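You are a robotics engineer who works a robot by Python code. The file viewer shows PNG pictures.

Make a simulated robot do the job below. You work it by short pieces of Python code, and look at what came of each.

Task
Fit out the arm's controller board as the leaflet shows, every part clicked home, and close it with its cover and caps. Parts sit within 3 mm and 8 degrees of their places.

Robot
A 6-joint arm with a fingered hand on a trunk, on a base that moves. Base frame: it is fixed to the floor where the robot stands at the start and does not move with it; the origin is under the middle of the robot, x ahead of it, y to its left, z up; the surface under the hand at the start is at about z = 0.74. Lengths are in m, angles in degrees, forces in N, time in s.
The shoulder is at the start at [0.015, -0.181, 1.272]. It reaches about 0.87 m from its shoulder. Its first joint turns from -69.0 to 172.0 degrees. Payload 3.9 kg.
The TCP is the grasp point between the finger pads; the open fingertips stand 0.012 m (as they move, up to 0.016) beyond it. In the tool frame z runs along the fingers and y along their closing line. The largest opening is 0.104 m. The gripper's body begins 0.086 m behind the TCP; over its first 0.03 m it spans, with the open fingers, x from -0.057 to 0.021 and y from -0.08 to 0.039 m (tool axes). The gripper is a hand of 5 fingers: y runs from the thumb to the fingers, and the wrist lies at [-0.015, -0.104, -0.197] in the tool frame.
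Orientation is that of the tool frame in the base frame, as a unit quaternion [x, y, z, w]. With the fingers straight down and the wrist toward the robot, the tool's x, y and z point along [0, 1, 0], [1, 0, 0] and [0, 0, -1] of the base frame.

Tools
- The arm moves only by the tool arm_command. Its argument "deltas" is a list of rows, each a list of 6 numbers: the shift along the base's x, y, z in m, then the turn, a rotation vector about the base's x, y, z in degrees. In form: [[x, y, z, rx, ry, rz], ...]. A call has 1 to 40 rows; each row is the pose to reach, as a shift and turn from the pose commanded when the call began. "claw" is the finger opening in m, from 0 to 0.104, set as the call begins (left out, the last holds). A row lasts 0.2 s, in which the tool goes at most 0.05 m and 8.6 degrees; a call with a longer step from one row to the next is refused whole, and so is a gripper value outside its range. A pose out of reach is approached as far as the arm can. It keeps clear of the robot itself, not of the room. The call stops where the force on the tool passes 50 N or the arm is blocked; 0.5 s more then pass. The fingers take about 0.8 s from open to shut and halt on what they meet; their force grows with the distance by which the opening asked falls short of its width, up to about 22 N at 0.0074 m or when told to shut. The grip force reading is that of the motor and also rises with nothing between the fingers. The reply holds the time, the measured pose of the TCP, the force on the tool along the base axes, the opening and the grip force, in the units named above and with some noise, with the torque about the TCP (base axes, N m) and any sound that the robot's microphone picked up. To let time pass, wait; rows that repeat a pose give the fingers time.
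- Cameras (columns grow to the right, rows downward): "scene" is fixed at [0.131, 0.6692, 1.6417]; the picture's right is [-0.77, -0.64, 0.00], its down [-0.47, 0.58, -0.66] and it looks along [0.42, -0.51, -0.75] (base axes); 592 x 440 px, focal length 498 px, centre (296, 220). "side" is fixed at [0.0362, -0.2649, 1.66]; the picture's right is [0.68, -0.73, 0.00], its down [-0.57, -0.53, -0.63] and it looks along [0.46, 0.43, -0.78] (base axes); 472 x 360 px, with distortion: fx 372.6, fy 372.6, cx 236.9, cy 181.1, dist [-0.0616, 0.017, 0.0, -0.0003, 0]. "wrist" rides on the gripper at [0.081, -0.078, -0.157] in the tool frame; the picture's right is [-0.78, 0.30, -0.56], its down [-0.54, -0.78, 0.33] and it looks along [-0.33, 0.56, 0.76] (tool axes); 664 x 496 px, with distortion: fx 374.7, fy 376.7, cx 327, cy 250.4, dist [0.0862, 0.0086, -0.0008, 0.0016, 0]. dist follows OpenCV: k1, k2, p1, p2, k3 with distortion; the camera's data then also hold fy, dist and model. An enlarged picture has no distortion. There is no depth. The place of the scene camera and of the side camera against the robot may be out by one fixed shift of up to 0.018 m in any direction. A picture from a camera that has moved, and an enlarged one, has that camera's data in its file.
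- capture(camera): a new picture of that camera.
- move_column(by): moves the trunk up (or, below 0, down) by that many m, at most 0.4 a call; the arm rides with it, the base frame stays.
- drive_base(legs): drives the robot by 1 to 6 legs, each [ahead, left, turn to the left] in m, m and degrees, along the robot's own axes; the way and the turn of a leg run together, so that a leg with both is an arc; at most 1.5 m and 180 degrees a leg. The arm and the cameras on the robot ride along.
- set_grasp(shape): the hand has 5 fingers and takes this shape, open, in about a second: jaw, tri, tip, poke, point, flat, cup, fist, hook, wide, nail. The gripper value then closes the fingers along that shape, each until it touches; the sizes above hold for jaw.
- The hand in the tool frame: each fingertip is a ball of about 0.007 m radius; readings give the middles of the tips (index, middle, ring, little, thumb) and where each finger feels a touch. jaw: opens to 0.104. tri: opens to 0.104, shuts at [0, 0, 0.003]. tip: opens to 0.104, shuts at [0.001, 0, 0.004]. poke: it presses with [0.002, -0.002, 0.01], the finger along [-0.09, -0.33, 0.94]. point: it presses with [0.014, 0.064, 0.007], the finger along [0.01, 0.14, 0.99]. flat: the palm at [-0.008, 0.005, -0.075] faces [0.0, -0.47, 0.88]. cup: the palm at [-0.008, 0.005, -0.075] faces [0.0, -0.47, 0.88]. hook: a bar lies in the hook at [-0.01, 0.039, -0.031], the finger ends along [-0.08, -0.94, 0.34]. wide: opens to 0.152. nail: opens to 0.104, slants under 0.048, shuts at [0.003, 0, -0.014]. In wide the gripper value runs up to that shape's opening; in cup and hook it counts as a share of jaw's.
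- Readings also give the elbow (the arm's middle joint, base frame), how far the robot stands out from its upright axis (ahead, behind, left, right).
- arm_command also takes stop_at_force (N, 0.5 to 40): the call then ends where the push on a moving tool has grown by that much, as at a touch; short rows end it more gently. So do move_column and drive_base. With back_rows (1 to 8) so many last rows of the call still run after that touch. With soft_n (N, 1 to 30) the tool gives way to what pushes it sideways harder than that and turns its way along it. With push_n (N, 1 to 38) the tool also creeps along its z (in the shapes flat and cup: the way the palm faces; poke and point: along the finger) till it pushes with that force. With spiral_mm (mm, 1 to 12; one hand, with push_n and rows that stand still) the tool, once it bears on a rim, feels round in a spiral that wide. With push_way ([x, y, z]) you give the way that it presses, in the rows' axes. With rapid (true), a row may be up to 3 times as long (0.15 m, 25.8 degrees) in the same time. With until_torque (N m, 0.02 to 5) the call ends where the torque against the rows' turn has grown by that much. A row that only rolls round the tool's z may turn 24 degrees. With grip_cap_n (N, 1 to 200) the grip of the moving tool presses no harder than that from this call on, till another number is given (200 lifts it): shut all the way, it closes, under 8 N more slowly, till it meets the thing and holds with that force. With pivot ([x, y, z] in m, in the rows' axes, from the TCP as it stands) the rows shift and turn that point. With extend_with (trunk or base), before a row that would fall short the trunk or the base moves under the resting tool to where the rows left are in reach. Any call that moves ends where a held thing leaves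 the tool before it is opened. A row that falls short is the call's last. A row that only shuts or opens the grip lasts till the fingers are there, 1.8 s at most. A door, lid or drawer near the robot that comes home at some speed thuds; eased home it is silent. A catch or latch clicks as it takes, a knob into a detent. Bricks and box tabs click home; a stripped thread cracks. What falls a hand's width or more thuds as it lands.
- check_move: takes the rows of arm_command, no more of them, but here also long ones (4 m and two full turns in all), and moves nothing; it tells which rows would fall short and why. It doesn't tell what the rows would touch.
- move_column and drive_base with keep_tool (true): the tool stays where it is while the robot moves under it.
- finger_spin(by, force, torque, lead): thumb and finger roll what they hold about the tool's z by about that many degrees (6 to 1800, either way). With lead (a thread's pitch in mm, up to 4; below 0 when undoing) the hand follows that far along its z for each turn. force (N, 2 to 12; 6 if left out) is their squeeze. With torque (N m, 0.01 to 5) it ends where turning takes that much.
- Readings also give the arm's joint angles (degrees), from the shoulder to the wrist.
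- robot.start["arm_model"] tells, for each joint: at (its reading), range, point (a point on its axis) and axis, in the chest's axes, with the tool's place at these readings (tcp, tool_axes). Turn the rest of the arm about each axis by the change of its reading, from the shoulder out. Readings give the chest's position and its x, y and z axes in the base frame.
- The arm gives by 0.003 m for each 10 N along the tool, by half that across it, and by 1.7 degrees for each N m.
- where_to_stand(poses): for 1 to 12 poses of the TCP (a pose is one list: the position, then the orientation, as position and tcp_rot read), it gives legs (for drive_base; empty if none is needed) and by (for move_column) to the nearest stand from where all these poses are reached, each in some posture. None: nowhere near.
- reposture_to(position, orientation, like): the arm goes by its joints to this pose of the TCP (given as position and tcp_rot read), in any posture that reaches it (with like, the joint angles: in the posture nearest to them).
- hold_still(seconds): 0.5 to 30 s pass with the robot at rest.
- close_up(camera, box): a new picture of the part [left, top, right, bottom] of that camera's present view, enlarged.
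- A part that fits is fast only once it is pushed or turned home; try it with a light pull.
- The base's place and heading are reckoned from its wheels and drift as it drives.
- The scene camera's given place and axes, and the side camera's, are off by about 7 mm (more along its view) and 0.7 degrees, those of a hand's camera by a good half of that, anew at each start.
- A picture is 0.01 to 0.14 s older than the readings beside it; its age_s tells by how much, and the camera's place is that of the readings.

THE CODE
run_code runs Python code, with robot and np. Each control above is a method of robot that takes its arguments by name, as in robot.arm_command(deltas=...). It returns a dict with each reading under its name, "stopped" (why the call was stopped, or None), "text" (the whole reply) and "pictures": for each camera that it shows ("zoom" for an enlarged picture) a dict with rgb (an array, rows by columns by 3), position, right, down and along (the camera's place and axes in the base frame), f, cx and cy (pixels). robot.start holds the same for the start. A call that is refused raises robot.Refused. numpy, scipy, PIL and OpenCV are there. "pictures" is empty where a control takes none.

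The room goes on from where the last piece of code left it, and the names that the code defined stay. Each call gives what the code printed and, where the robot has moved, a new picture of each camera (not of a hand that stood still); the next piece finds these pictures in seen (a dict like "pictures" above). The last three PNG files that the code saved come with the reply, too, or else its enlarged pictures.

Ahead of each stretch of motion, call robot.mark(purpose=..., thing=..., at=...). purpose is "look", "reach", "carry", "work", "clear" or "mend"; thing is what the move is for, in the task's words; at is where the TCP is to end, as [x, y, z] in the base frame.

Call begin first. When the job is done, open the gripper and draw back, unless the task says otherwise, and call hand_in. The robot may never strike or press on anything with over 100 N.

Request:
begin()

```text
The code runs in /workdir/runs/start0.
t: 0.0
position: [0.4774, -0.3213, 1.0656]
tcp_rot: [0.707, 0.707, 0.001, -0.001]
force: [0.4, 0.1, -0.6]
wrist_torque: [0.02, -0.01, -0.02]
finger_gap: 0.1039
gripper_force: 0.1
shape: jaw
fingertips: [[0.0058, 0.0576, 0.0031], [-0.0112, 0.0593, 0.0035], [-0.0279, 0.0587, 0.0002], [-0.0434, 0.057, -0.0185], [-0.0004, -0.0586, 0.0021]]
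joint angles: [-26.4, 125.3, 0.0, 125.7, 47.2, -28.7, 84.6]
elbow: [0.1314, -0.4518, 1.432]
trunk travel left (down, up): [-0.375, 0.082]
robot x, y, heading: [-0.0014, 0.0006, -0.1]
stands out: [0.553, 0.284, 0.284, 0.537]
chest position: [-0.023, -0.0055, 1.2719]
chest axes: [[0.9998, 0.0001, -0.0199], [0.0, 1.0, 0.0035], [0.0199, -0.0035, 0.9998]]
at 0 s; pictures: scene, wrist, side
```

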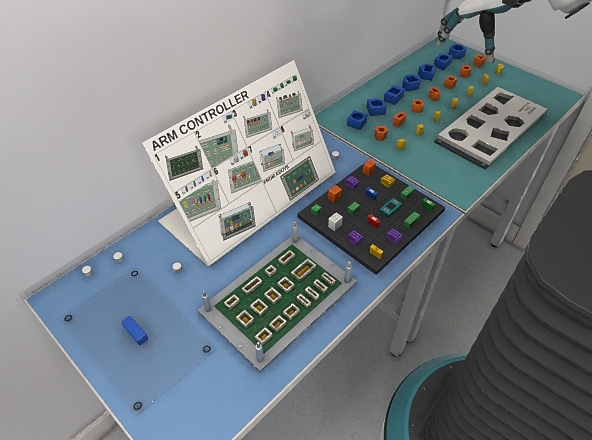

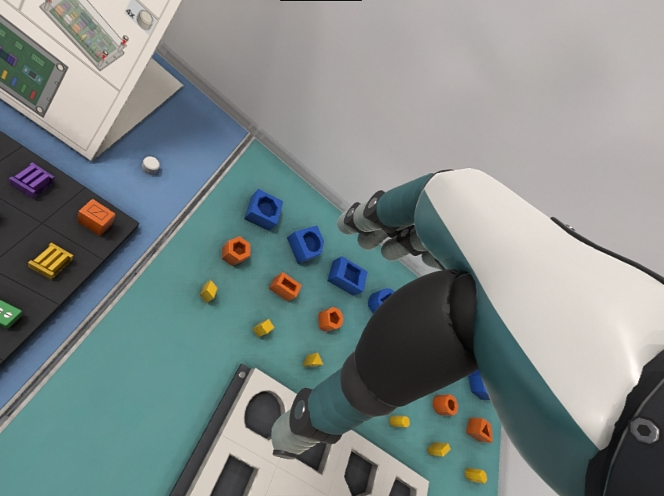

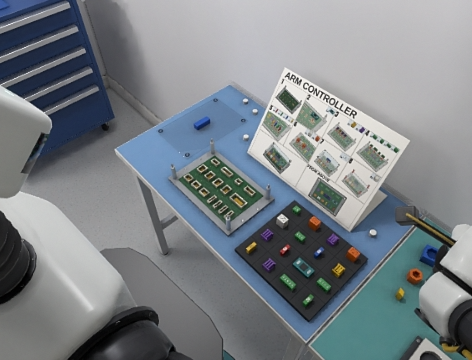

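```python
from PIL import Image
import cv2, json
print(robot.start.keys())
for k,v in robot.start.items():
    if k not in ('pictures','text'): print(k, v)
for c,p in robot.start['pictures'].items():
    print(c,{k:(v if k!='rgb' else v.shape) for k,v in p.items()})
def save(p,name,scale=1):
    im=Image.fromarray(p['rgb'] if isinstance(p,dict) else p)
    if scale!=1: im=im.resize((int(im.width*scale),int(im.height*scale)),Image.LANCZOS)
    im.save(name)
r=robot.close_up(camera='scene',box=[140,55,345,270])
print({k:(v if k!='rgb' else v.shape) for k,v in r['pictures']['zoom'].items()})
save(r['pictures']['zoom'],'a.png')
r=robot.close_up(camera='side',box=[240,60,420,240])
print({k:(v if k!='rgb' else v.shape) for k,v in r['pictures']['zoom'].items()})
save(r['pictures']['zoom'],'b.png')
```

```text
dict_keys(['stopped', 'text', 't', 'position', 'tcp_rot', 'force', 'wrist_torque', 'finger_gap', 'gripper_force', 'shape', 'fingertips', 'joint angles', 'elbow', 'trunk travel left (down, up)', 'robot x, y, heading', 'stands out', 'chest position', 'chest axes', 'pictures', 'arm_model'])
stopped None
t 0.0
position [0.4774, -0.3213, 1.0656]
tcp_rot [0.707, 0.707, 0.001, -0.001]
force [0.4, 0.1, -0.6]
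wrist_torque [0.02, -0.01, -0.02]
finger_gap 0.1039
gripper_force 0.1
shape jaw
fingertips [[0.0058, 0.0576, 0.0031], [-0.0112, 0.0593, 0.0035], [-0.0279, 0.0587, 0.0002], [-0.0434, 0.057, -0.0185], [-0.0004, -0.0586, 0.0021]]
joint angles [-26.4, 125.3, 0.0, 125.7, 47.2, -28.7, 84.6]
elbow [0.1314, -0.4518, 1.432]
trunk travel left (down, up) [-0.375, 0.082]
robot x, y, heading [-0.0014, 0.0006, -0.1]
stands out [0.553, 0.284, 0.284, 0.537]
chest position [-0.023, -0.0055, 1.2719]
chest axes [[0.9998, 0.0001, -0.0199], [0.0, 1.0, 0.0035], [0.0199, -0.0035, 0.9998]]
arm_model {'at': [-26.36, 125.34, 0.0, 125.75, 47.24, -28.69, 84.57], 'range': [[-66.0, 170.0], [-23.0, 147.0], [0.0, 0.0], [2.0, 144.0], [-164.0, 164.0], [-115.0, 115.0], [-172.0, 172.0]], 'point': [[0.0391, -0.1072, 0.0014], [0.0391, -0.1769, 0.0017], [0.0645, -0.2577, 0.0534], [0.1507, -0.4463, 0.161], [0.2286, -0.4201, 0.1014], [0.396, -0.328, 0.0025], [0.4299, -0.3282, -0.0407]], 'axis': [[-0.0001, -1.0, 0.0035], [-0.8964, 0.0016, 0.4433], [0.0, 0.0, 0.0], [0.3617, 0.5809, 0.7292], [0.5777, 0.4742, -0.6644], [0.7828, -0.0912, 0.6155], [0.6178, -0.0044, -0.7863]], 'slides': [False, False, False, False, False, False, False], 'tcp': [0.5044, -0.3141, -0.1927], 'tool_axes': [[0.0, 1.0, -0.0056], [0.9998, 0.0001, 0.0201], [0.0201, -0.0056, -0.9998]]}
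scene {'position': array([0.131 , 0.6692, 1.6417]), 'right': array([-0.7719, -0.6357,  0.    ]), 'down': array([-0.475 ,  0.5767, -0.6647]), 'along': array([ 0.4225, -0.5131, -0.7471]), 'f': 497.8, 'cx': 296.0, 'cy': 220.0, 'age_s': 0.075, 'rgb': (440, 592, 3)}
wrist {'position': array([ 0.3999, -0.2407,  1.2232]), 'right': array([ 0.2967, -0.7773,  0.5548]), 'down': array([-0.7767, -0.5344, -0.3334]), 'along': array([ 0.5556, -0.332 , -0.7622]), 'f': 374.7, 'cx': 327.0, 'cy': 250.4, 'fy': 376.7, 'dist': array([ 0.0862,  0.0086, -0.0008,  0.0016,  0.    ]), 'model': 'radial', 'age_s': 0.021, 'rgb': (496, 664, 3)}
side {'position': array([ 0.0362, -0.2649,  1.66  ]), 'right': array([ 0.6785, -0.7346,  0.    ]), 'down': array([-0.5706, -0.527 , -0.6298]), 'along': array([ 0.4627,  0.4273, -0.7767]), 'f': 372.6, 'cx': 236.9, 'cy': 181.1, 'fy': 372.6, 'dist': array([-0.0616,  0.017 ,  0.    , -0.0003,  0.    ]), 'model': 'radial', 'age_s': 0.115, 'rgb': (360, 472, 3)}
{'position': array([0.131 , 0.6692, 1.6417]), 'right': array([-0.7719, -0.6357,  0.    ]), 'down': array([-0.475 ,  0.5767, -0.6647]), 'along': array([ 0.4225, -0.5131, -0.7471]), 'f': 1018.7, 'cx': 405.5, 'cy': 337.7, 'age_s': 0.075, 'rgb': (440, 592, 3)}
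{'position': array([ 0.0362, -0.2649,  1.66  ]), 'right': array([ 0.6785, -0.7346,  0.    ]), 'down': array([-0.5706, -0.527 , -0.6298]), 'along': array([ 0.4627,  0.4273, -0.7767]), 'f': 725.4, 'cx': 50.8, 'cy': 240.6, 'age_s': 0.115, 'rgb': (357, 472, 3)}
at 0 s; pictures: a.png, b.png
```

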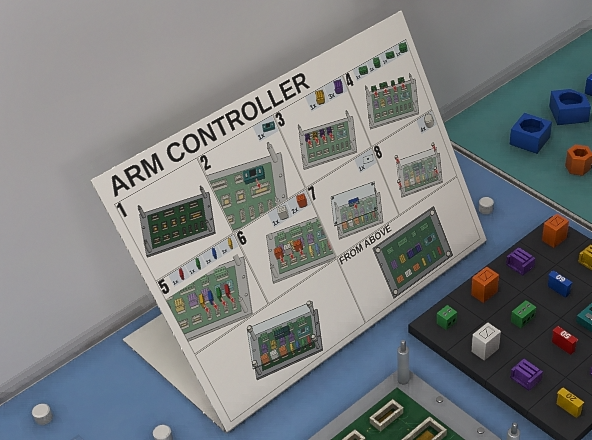

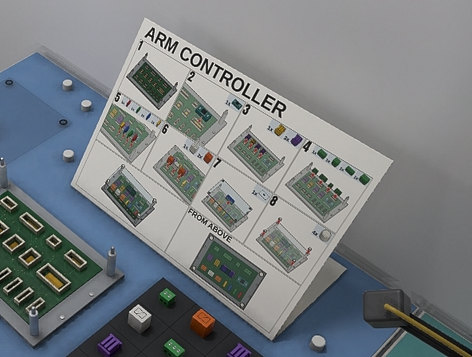

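```python
def zoom(cam,cx,cy,z=6):
    W,H={'scene':(592,440),'side':(472,360),'wrist':(664,496)}[cam]
    w,h=W/z,H/z
    l=min(max(cx-w/2,0),W-w); t=min(max(cy-h/2,0),H-h)
    r=robot.close_up(camera=cam,box=[l,t,l+w,t+h])
    return r['pictures']['zoom']
Z={}
Z['l1']=zoom('scene',205,165); save(Z['l1'],'a.png',2)
Z['l2']=zoom('scene',272,108); save(Z['l2'],'b.png',2)
Z['l3']=zoom('scene',283,168); save(Z['l3'],'c.png',2)
```

```text
at 0 s; pictures: a.png, b.png, c.png
```

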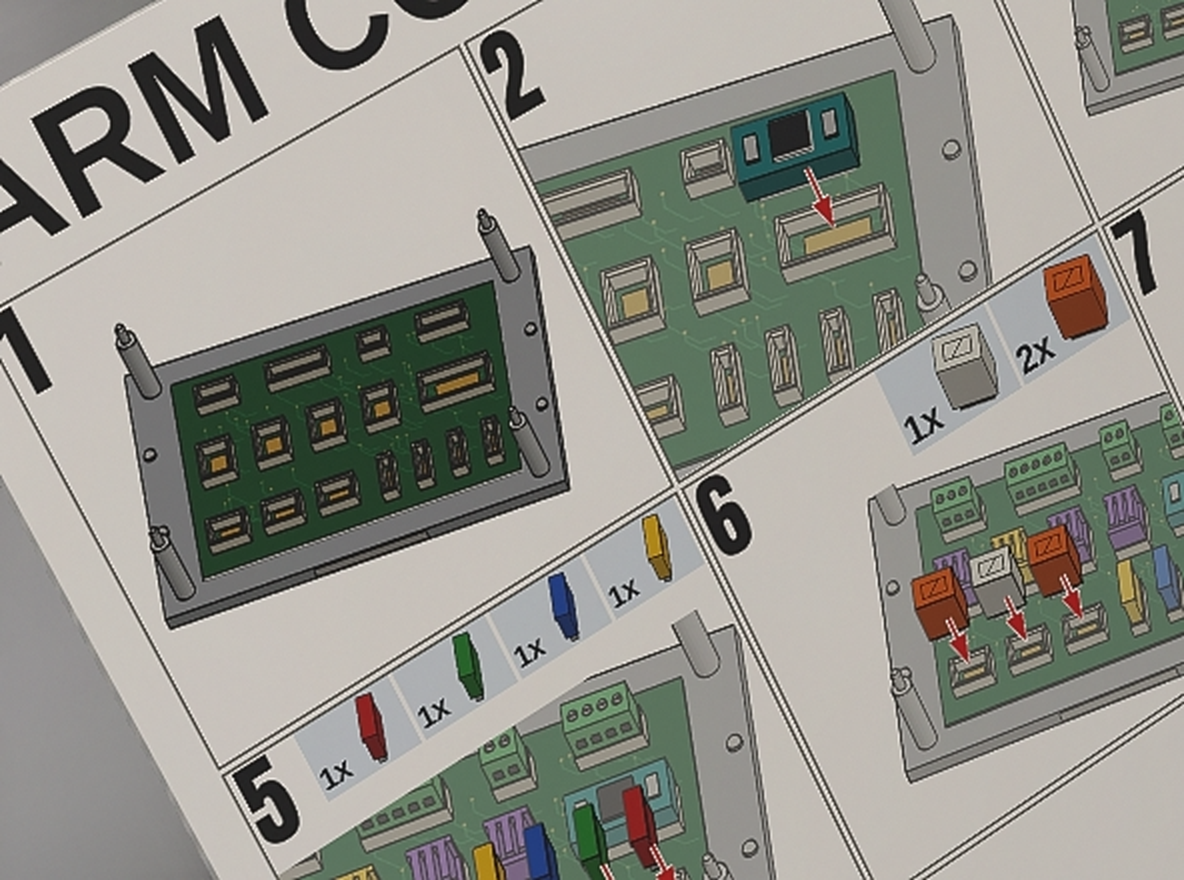

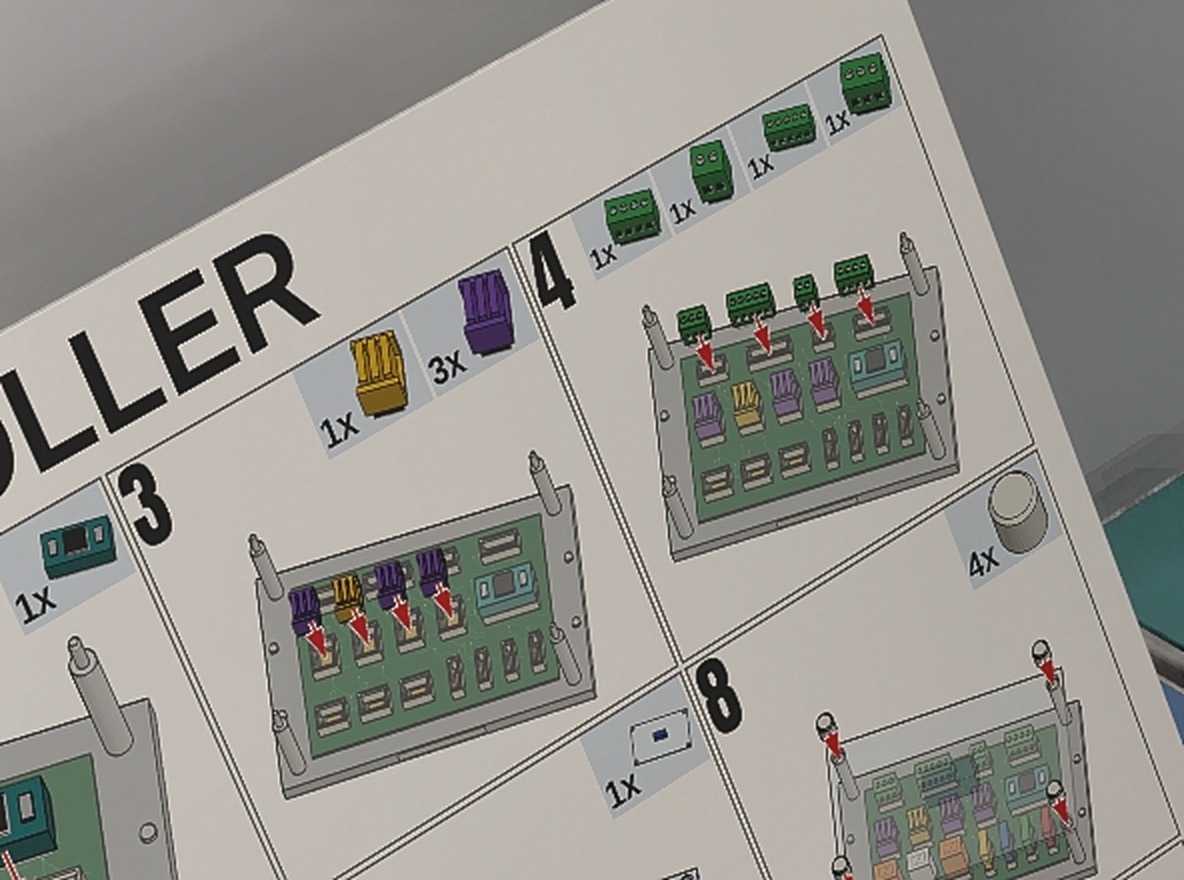

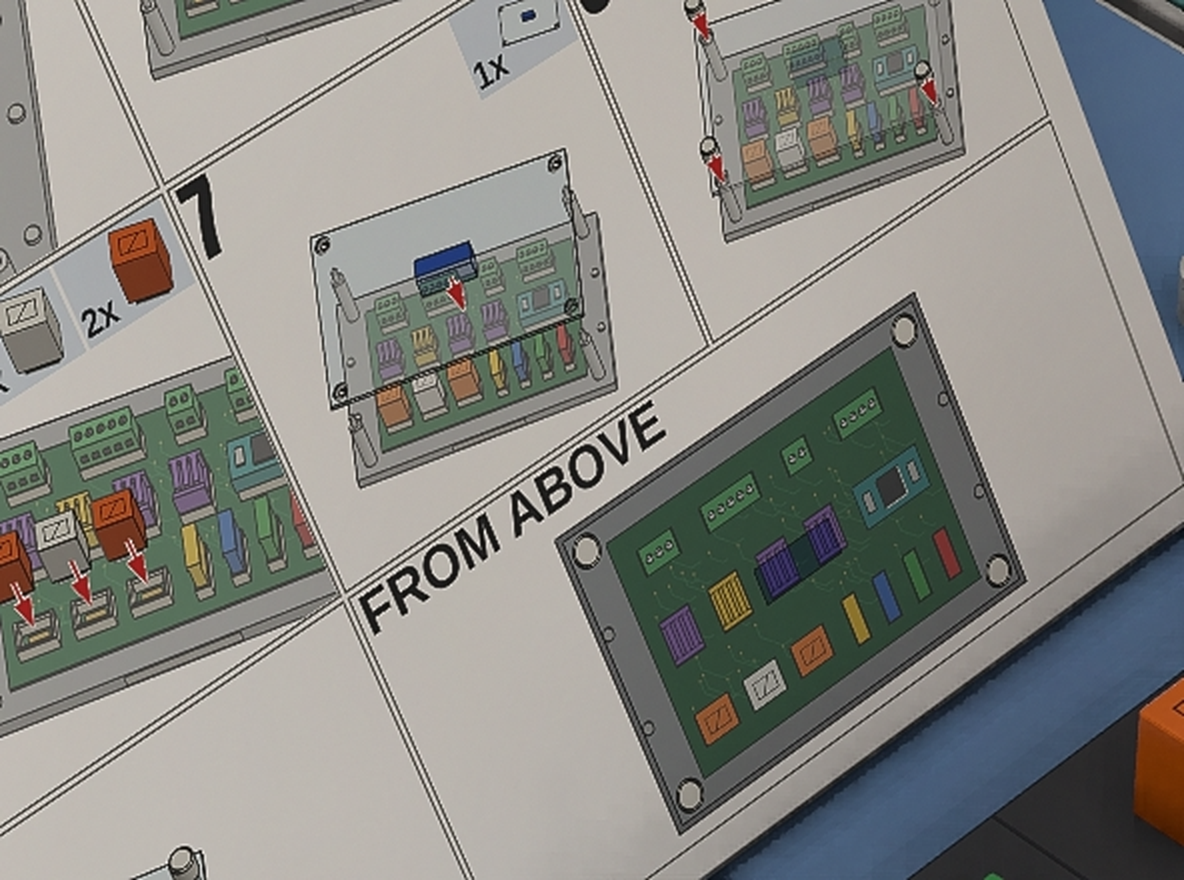

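```python
Z['l4']=zoom('scene',218,212); save(Z['l4'],'a.png',2)
Z['board']=zoom('scene',278,297,3.3); save(Z['board'],'b.png',2)
Z['tray']=zoom('scene',371,214,3.6); save(Z['tray'],'c.png',2)
```

```text
at 0 s; pictures: a.png, b.png, c.png
```

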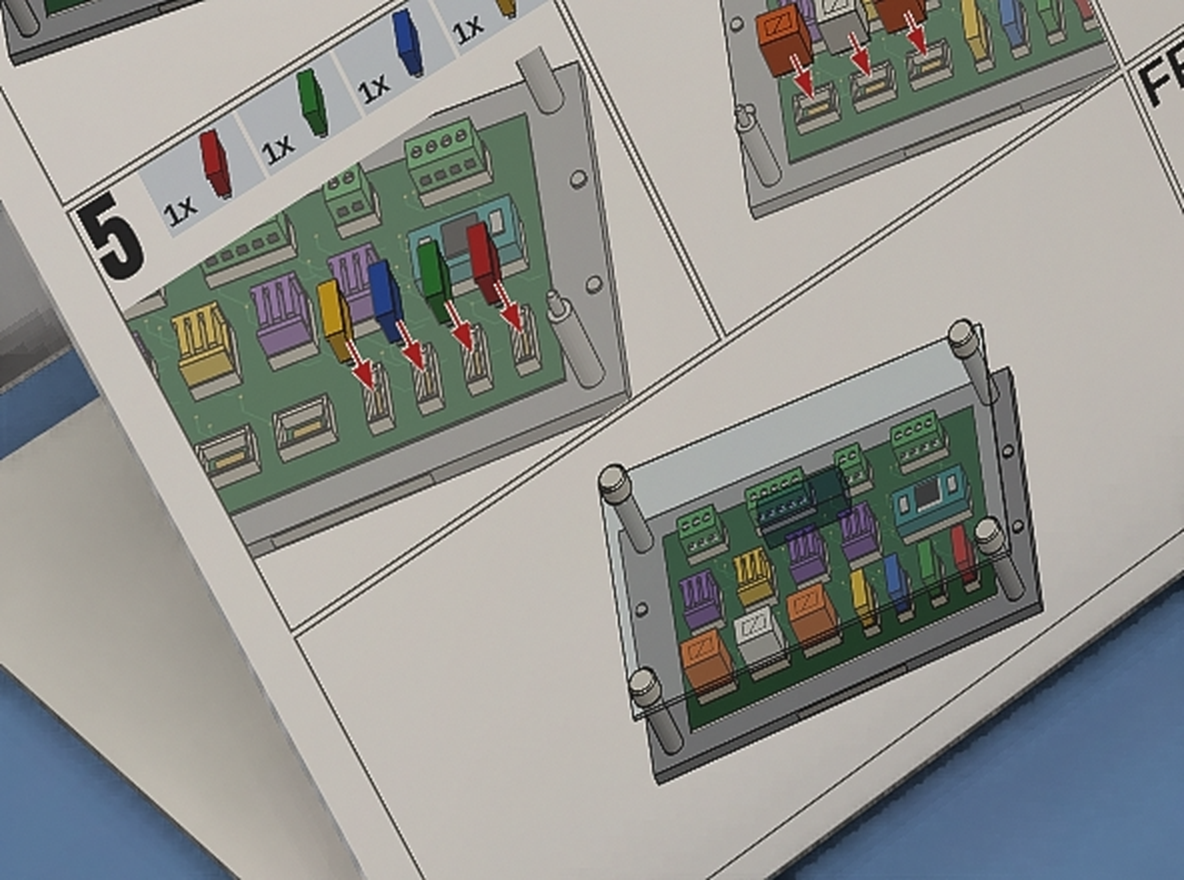

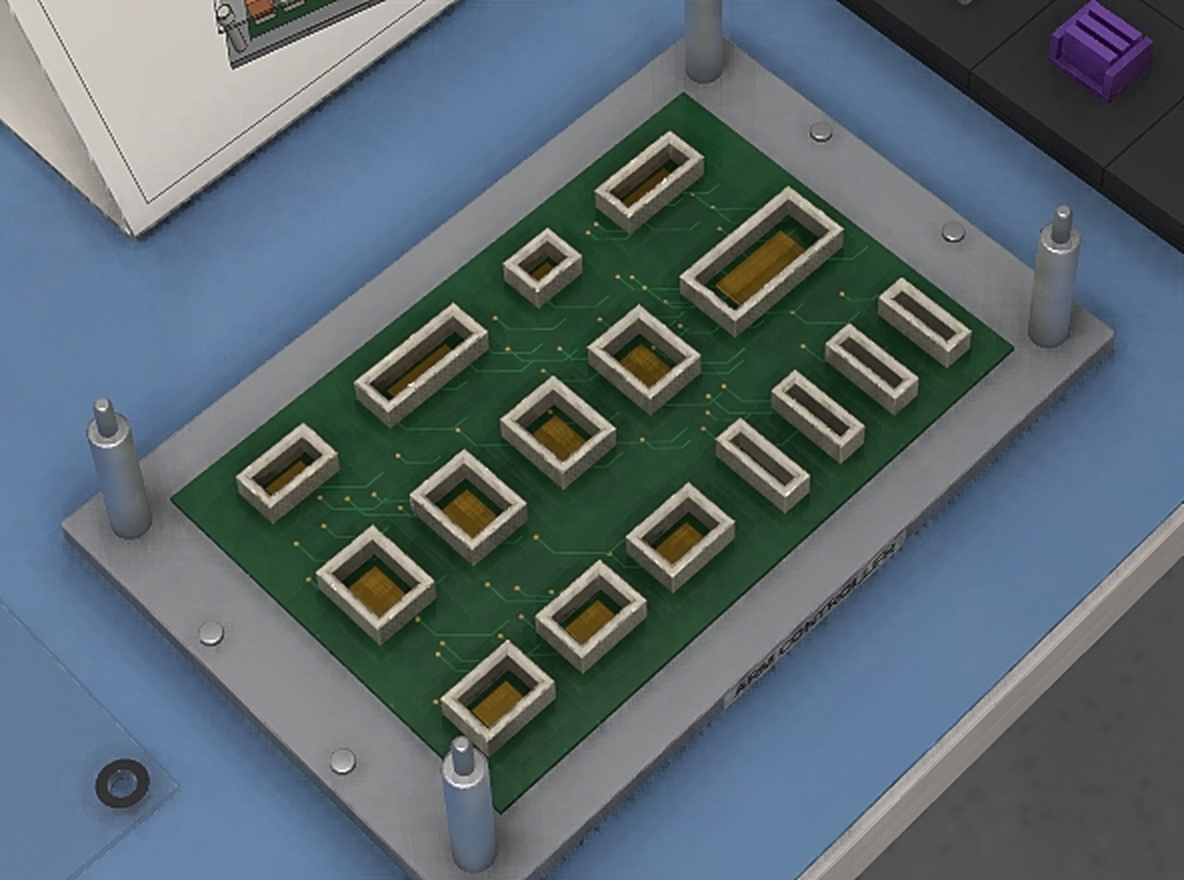

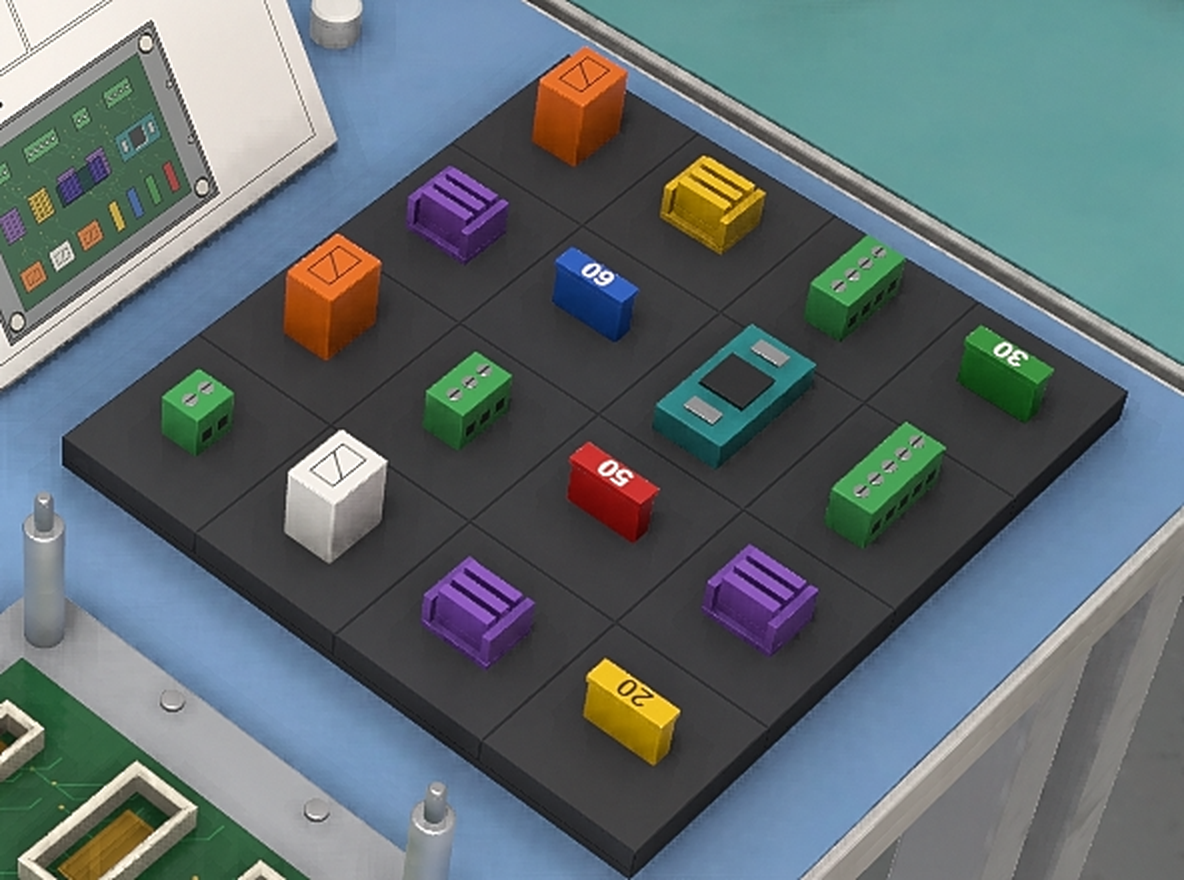

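```python
Z['sboard']=zoom('side',221,191,4); save(Z['sboard'],'a.png',2.5)
Z['stray']=zoom('side',298,260,2.9); save(Z['stray'],'b.png',2.5)
Z['scover']=zoom('side',205,122,4); save(Z['scover'],'c.png',2.5)
```

```text
at 0 s; pictures: a.png, b.png, c.png
```

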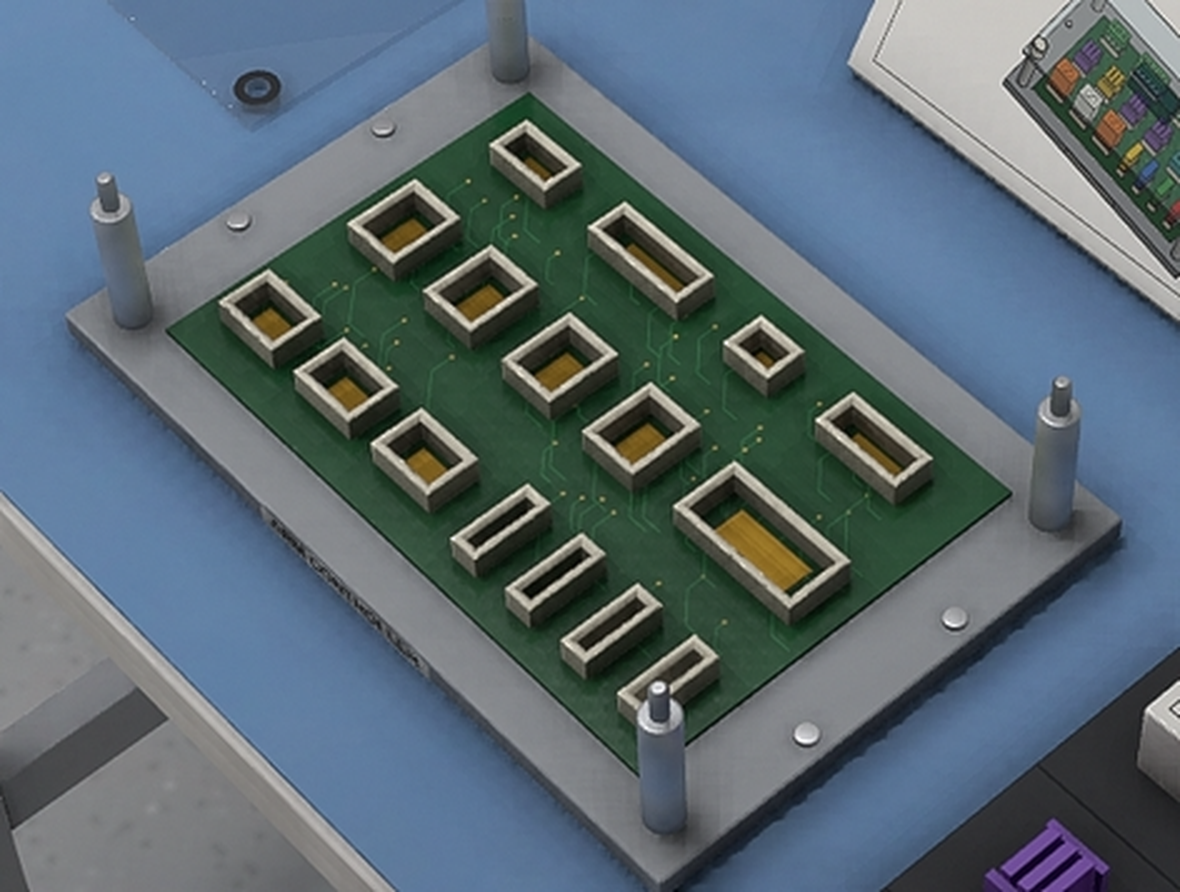

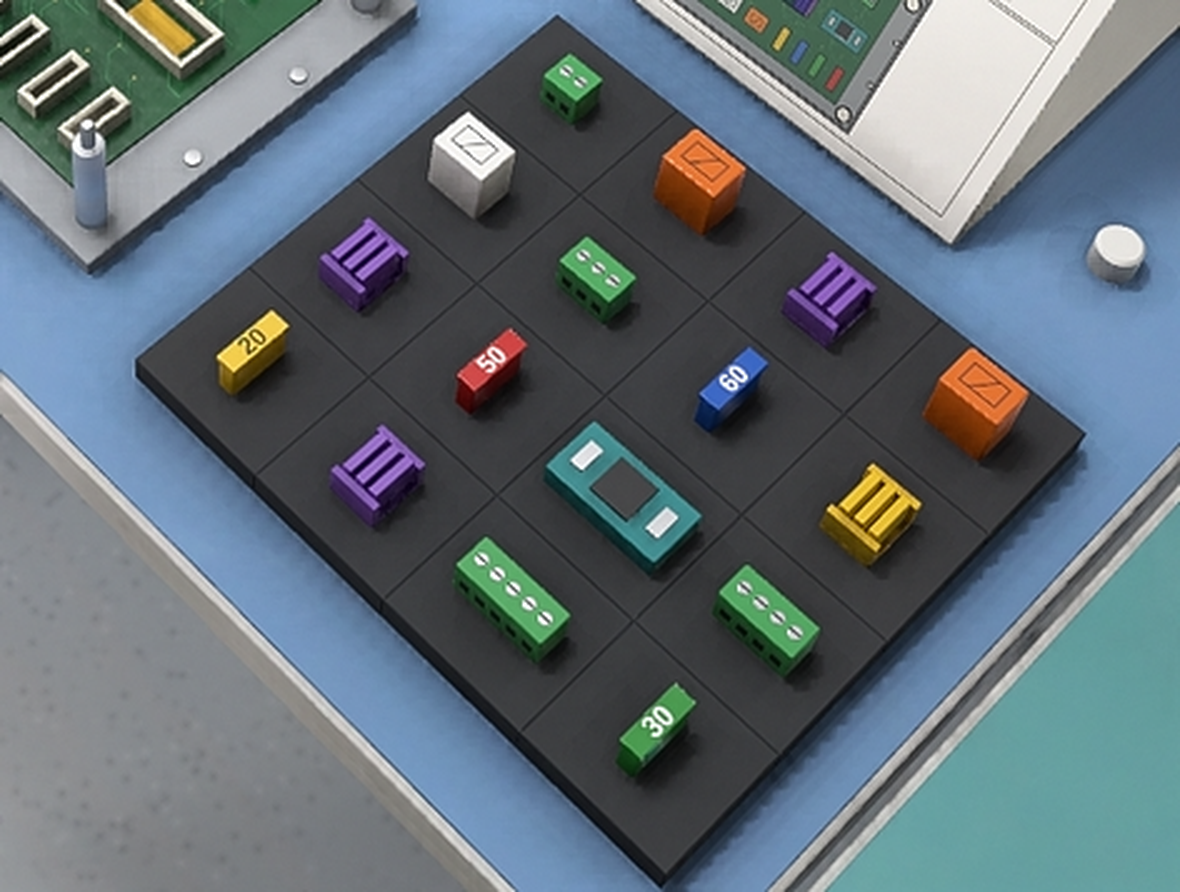

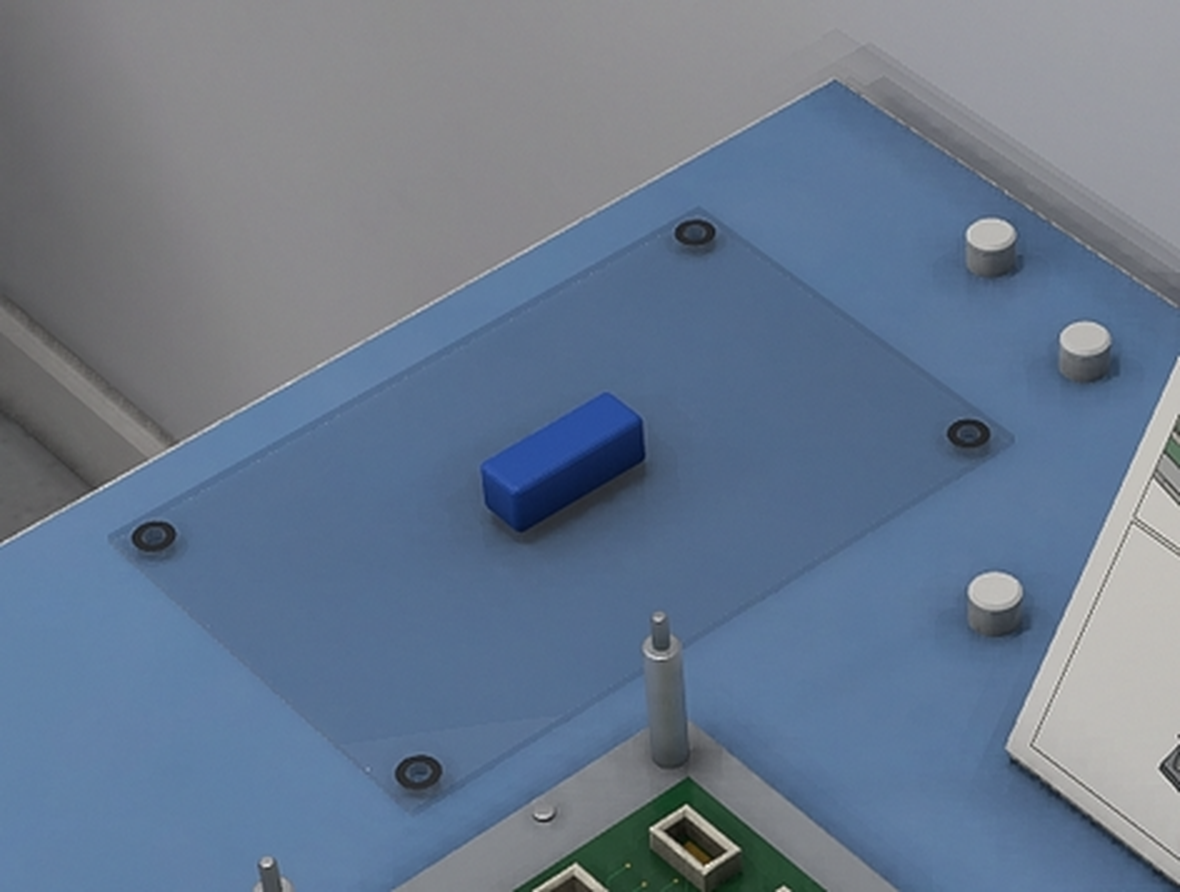

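```python
Z['cover']=zoom('scene',140,335,2.6); save(Z['cover'],'a.png',2)
Z['caps']=zoom('scene',130,268,5); save(Z['caps'],'b.png',2)
Z['w0']=zoom('wrist',100,220,3); save(Z['w0'],'c.png',2)
```

```text
at 0 s; pictures: a.png, b.png, c.png
```

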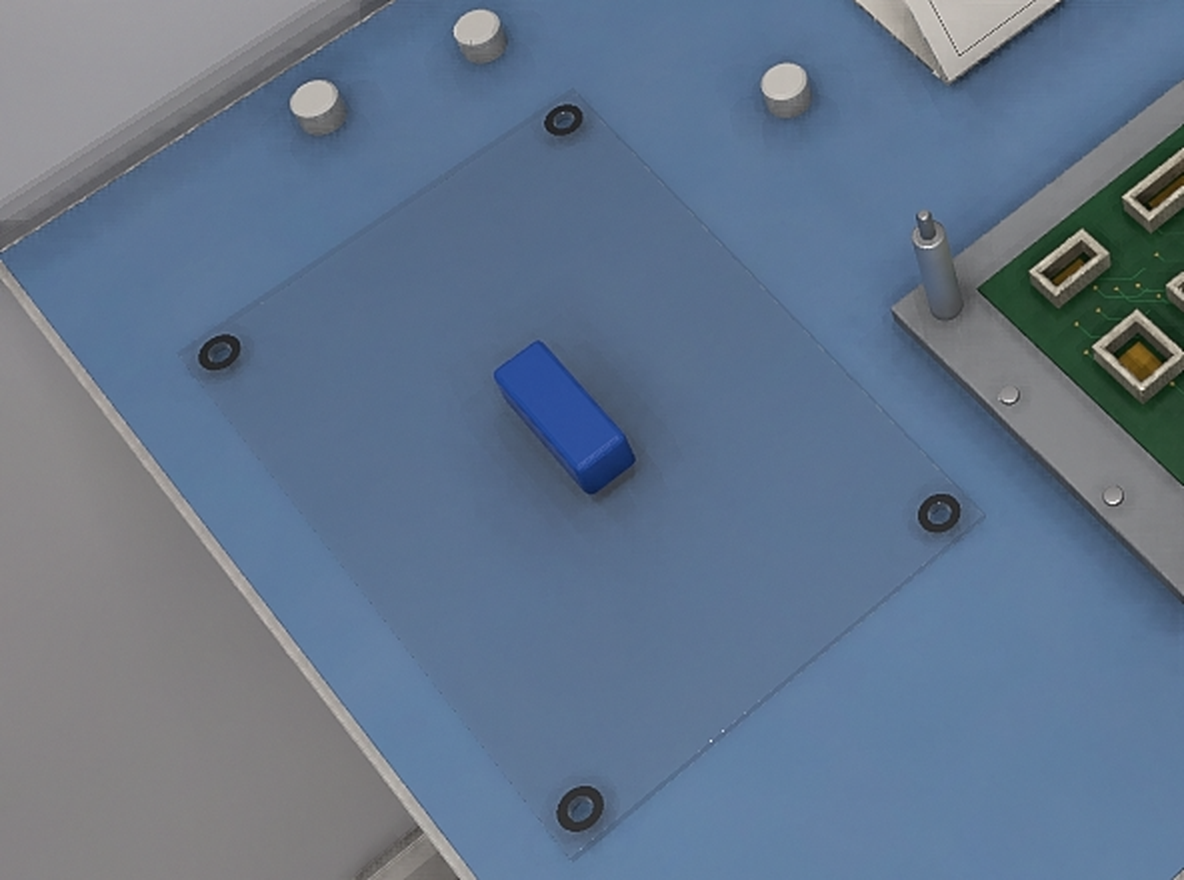

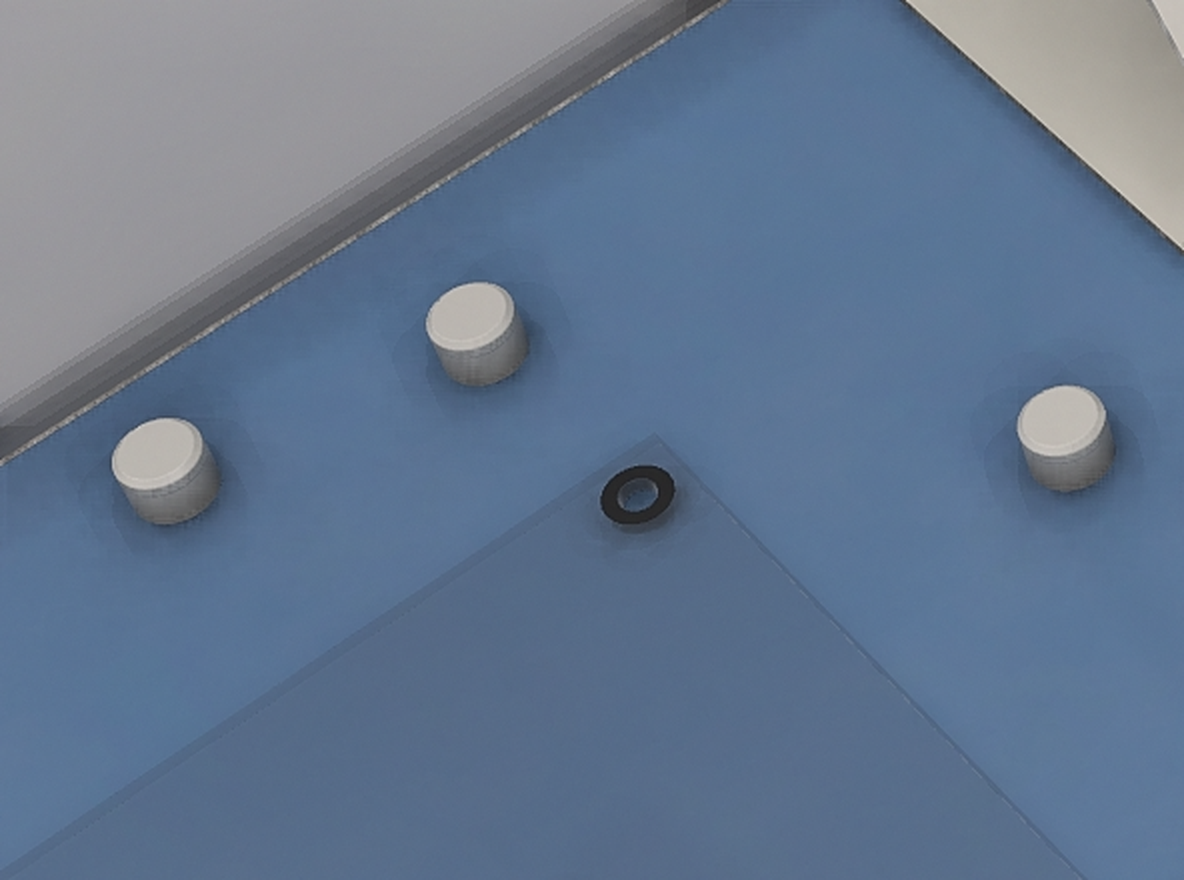

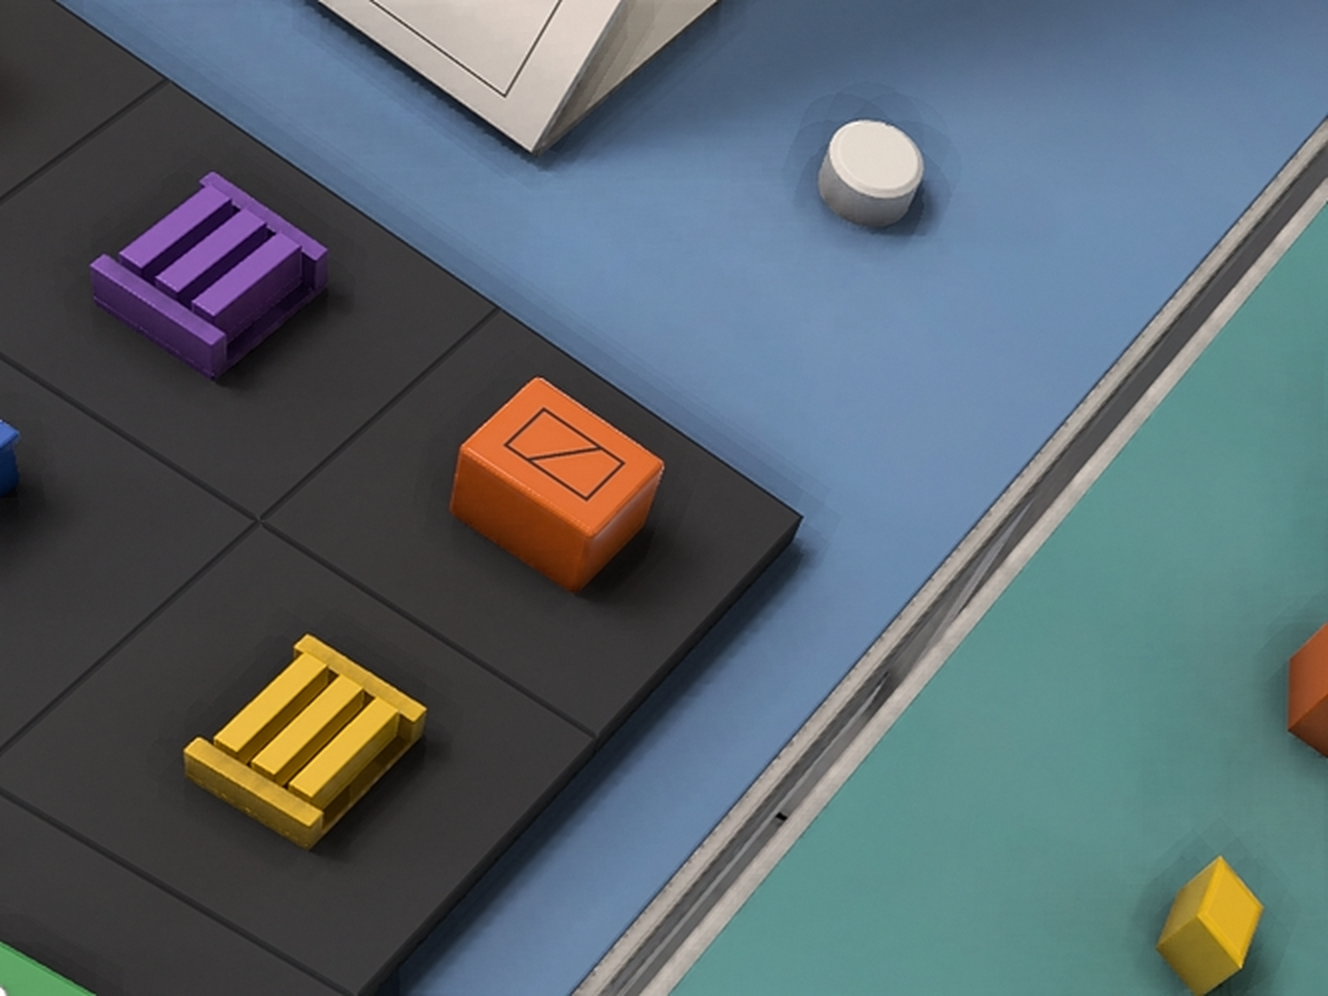

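```python
np.set_printoptions(precision=4,suppress=True,linewidth=160)
from scipy.spatial.transform import Rotation as Rot
from scipy.optimize import least_squares
def ray(p,u,v,s=1):
    u=u/s; v=v/s
    if 'dist' in p:
        K=np.array([[p['f'],0,p['cx']],[0,p['fy'],p['cy']],[0,0,1]])
        x,y=cv2.undistortPoints(np.array([[[u,v]]],float),K,np.array(p['dist']))[0,0]
    else:
        x,y=(u-p['cx'])/p['f'],(v-p['cy'])/p.get('fy',p['f'])
    d=p['along']+x*p['right']+y*p['down']
    return np.array(p['position']),d/np.linalg.norm(d)
def tri(rs):
    A=np.zeros((3,3));b=np.zeros(3)
    for o,d in rs:
        M=np.eye(3)-np.outer(d,d);A+=M;b+=M@o
    X=np.linalg.solve(A,b)
    return X,[np.linalg.norm(np.cross(X-o,d)) for o,d in rs]
def onz(r,z):
    o,d=r; return o+d*(z-o[2])/d[2]
for k in Z: print(k,{a:(b if a!='rgb' else b.shape) for a,b in Z[k].items() if a in('f','fy','cx','cy','rgb')})
pairs={'postFL_tip':((103,403),None),'postFR':(None,(1062,381)),'postNL':((460,742),(106,177)),'postNR':((1063,210),(658,686)),
'scrL1':((211,632),(383,128)),'scrL2':((343,760),(238,220)),'scrR1':((821,130),(955,617)),'scrR2':((953,231),(806,733)),
'pcbFL':((171,498),(529,92)),'pcbFR':((685,92),(1011,493)),'pcbNL':((499,812),(166,330))}
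for k,(a,b) in pairs.items():
    if a and b: print(k,tri([ray(Z['board'],*a,2),ray(Z['sboard'],*b,2.5)]))
pairs={'trFL':((63,437),(557,15)),'trNR':((1127,391),(665,873)),'trNL':((632,851),(135,360)),'cpu':((736,380),(624,488)),'white':((336,464),(473,144)),'or':((584,72),(982,381)),'y20':((632,690),(253,341)),'g30':((1009,353),(656,720))}
for k,(a,b) in pairs.items():
    if a and b: print(k,tri([ray(Z['tray'],*a,2),ray(Z['stray'],*b,2.5)]))
pairs={'hFR':((563,120),(968,433)),'hFL':((219,352),(695,232)),'hNL':((580,808),(153,536)),'hNR':((939,513),(418,771)),'cap1':((314,99),(991,234)),'cap2':((477,27),(1085,338)),'cap3':((784,81),(995,590)),'postFL':((924,215),(659,616))}
for k,(a,b) in pairs.items():
    if a and b: print(k,tri([ray(Z['cover'],*a,2),ray(Z['scover'],*b,2.5)]))
```

```text
l1 {'f': 2983.8, 'cx': 841.5, 'cy': 549.7, 'rgb': (440, 592, 3)}
l2 {'f': 2983.8, 'cx': 439.9, 'cy': 891.4, 'rgb': (440, 592, 3)}
l3 {'f': 2983.8, 'cx': 373.9, 'cy': 531.7, 'rgb': (440, 592, 3)}
l4 {'f': 2983.8, 'cx': 763.6, 'cy': 268.0, 'rgb': (440, 592, 3)}
board {'f': 1641.8, 'cx': 355.4, 'cy': -34.0, 'rgb': (440, 592, 3)}
tray {'f': 1792.2, 'cx': 26.0, 'cy': 241.6, 'rgb': (440, 592, 3)}
sboard {'f': 1473.7, 'cx': 299.1, 'cy': 139.0, 'rgb': (357, 472, 3)}
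stray {'f': 1050.2, 'cx': 60.4, 'cy': -47.4, 'rgb': (357, 472, 3)}
scover {'f': 1464.2, 'cx': 362.4, 'cy': 412.5, 'rgb': (357, 472, 3)}
cover {'f': 1294.4, 'cx': 701.7, 'cy': -79.1, 'rgb': (440, 592, 3)}
caps {'f': 2488.8, 'cx': 1126.0, 'cy': -20.0, 'rgb': (440, 592, 3)}
w0 {'f': 1147.5, 'cx': 964.4, 'cy': 339.6, 'rgb': (498, 664, 3)}
postNL (array([0.4532, 0.3817, 0.827 ]), [np.float64(0.003313112211248594), np.float64(0.0033131122112486245)])
postNR (array([0.4315, 0.1309, 0.8281]), [np.float64(0.002595500153028885), np.float64(0.0025955001530288415)])
scrL1 (array([0.5607, 0.3802, 0.7639]), [np.float64(0.00326624254308748), np.float64(0.003266242543087532)])
scrL2 (array([0.501 , 0.3854, 0.7639]), [np.float64(0.0031904058769018444), np.float64(0.0031904058769017408)])
scrR1 (array([0.5384, 0.1134, 0.7648]), [np.float64(0.0022926324476916417), np.float64(0.0022926324476916925)])
scrR2 (array([0.4787, 0.1186, 0.7642]), [np.float64(0.002361570325386736), np.float64(0.0023615703253867253)])
pcbFL (array([0.6035, 0.3554, 0.7651]), [np.float64(0.0027726405144037586), np.float64(0.002772640514403452)])
pcbFR (array([0.5842, 0.1305, 0.7655]), [np.float64(0.002279204724551267), np.float64(0.0022792047245511243)])
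pcbNL (array([0.4551, 0.3684, 0.7632]), [np.float64(0.0032795970448803824), np.float64(0.0032795970448805125)])
trFL (array([0.633 , 0.0519, 0.7678]), [np.float64(0.0021191377309495163), np.float64(0.0021191377309491915)])
trNR (array([ 0.3725, -0.1907,  0.7674]), [np.float64(0.0018206110625546789), np.float64(0.001820611062554544)])
trNL (array([0.3952, 0.072 , 0.7658]), [np.float64(0.0030756509195253414), np.float64(0.0030756509195255187)])
cpu (array([ 0.4705, -0.0998,  0.7808]), [np.float64(0.002030085225721322), np.float64(0.002030085225721369)])
white (array([0.5411, 0.0274, 0.798 ]), [np.float64(0.0025779344806633004), np.float64(0.0025779344806634475)])
or (array([ 0.5835, -0.1743,  0.8006]), [np.float64(0.001672246871242939), np.float64(0.0016722468712426842)])
y20 (array([0.4219, 0.0367, 0.7878]), [np.float64(0.0027101394670483565), np.float64(0.0027101394670482255)])
g30 (array([ 0.4045, -0.1601,  0.7888]), [np.float64(0.0020285618075412152), np.float64(0.0020285618075412677)])
hFR (array([0.7983, 0.406 , 0.7592]), [np.float64(0.002657130809856874), np.float64(0.0026571308098564356)])
hFL (array([0.8125, 0.5605, 0.7594]), [np.float64(0.002998862238755321), np.float64(0.0029988622387551946)])
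hNL (array([0.5631, 0.5846, 0.7572]), [np.float64(0.0036675716895475476), np.float64(0.0036675716895474236)])
hNR (array([0.5487, 0.4298, 0.7574]), [np.float64(0.0030300275904986394), np.float64(0.0030300275904987703)])
cap1 (array([0.8791, 0.4676, 0.7691]), [np.float64(0.002416278477306779), np.float64(0.0024162784773066256)])
cap2 (array([0.8576, 0.4016, 0.7693]), [np.float64(0.00238766406058251), np.float64(0.002387664060582713)])
cap3 (array([0.7364, 0.3376, 0.7685]), [np.float64(0.0024382325851186174), np.float64(0.002438232585118455)])
postFL (array([0.6073, 0.3687, 0.8285]), [np.float64(0.0026986347937520854), np.float64(0.002698634793752125)])
at 0 s; pictures: none, as the robot has not moved
```

```python
import time, os
print(os.cpu_count())
R0=np.array([[0,1,0],[1,0,0],[0,0,-1]],float).T
def Ry(yaw): return Rot.from_euler('z',yaw,degrees=True).as_matrix()@R0
def pose(p,yaw): return list(map(float,p))+list(map(float,Rot.from_matrix(Ry(yaw)).as_quat()))
tray=[pose([0.405,-0.16,0.77],-5),pose([0.585,-0.175,0.77],-5),pose([0.6,0.02,0.77],-5),pose([0.42,0.037,0.77],-5),pose([0.405,-0.16,0.85],-5)]
board=[pose([0.607,0.369,0.77],-5),pose([0.453,0.382,0.77],-5),pose([0.453,0.382,0.88],-5),pose([0.43,0.13,0.77],-5),pose([0.585,0.12,0.77],-5)]
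print(robot.where_to_stand(poses=tray)['text'])
print(robot.where_to_stand(poses=board)['text'])
print(robot.where_to_stand(poses=tray+board)['text'])
cov=[pose([0.68,0.495,0.76],85),pose([0.68,0.495,0.88],85),pose([0.52,0.25,0.84],-5)]
print(robot.where_to_stand(poses=cov)['text'])
caps=[pose([0.879,0.468,0.755],30),pose([0.857,0.40,0.755],30),pose([0.736,0.338,0.755],45)]
print(robot.where_to_stand(poses=caps)['text'])
print(robot.where_to_stand(poses=caps+board)['text'])
print(robot.where_to_stand(poses=caps+board+cov)['text'])
print(robot.where_to_stand(poses=caps+board[:2]+cov[:2]+tray)['text'])
```

```text
2
legs: [[0.0, 0.0, 30.0]]
by: 0.0
legs: [[0.075, 0.375, 0.0], [0.0, 0.0, 30.0]]
by: 0.0
legs: None
by: None
legs: [[0.15, 0.45, 0.0], [0.0, 0.0, 15.0]]
by: -0.1
legs: [[0.225, 0.225, 0.0], [0.0, 0.0, 30.0]]
by: -0.3
legs: None
by: None
legs: None
by: None
legs: None
by: None
at 0 s; pictures: scene, wrist, side
```

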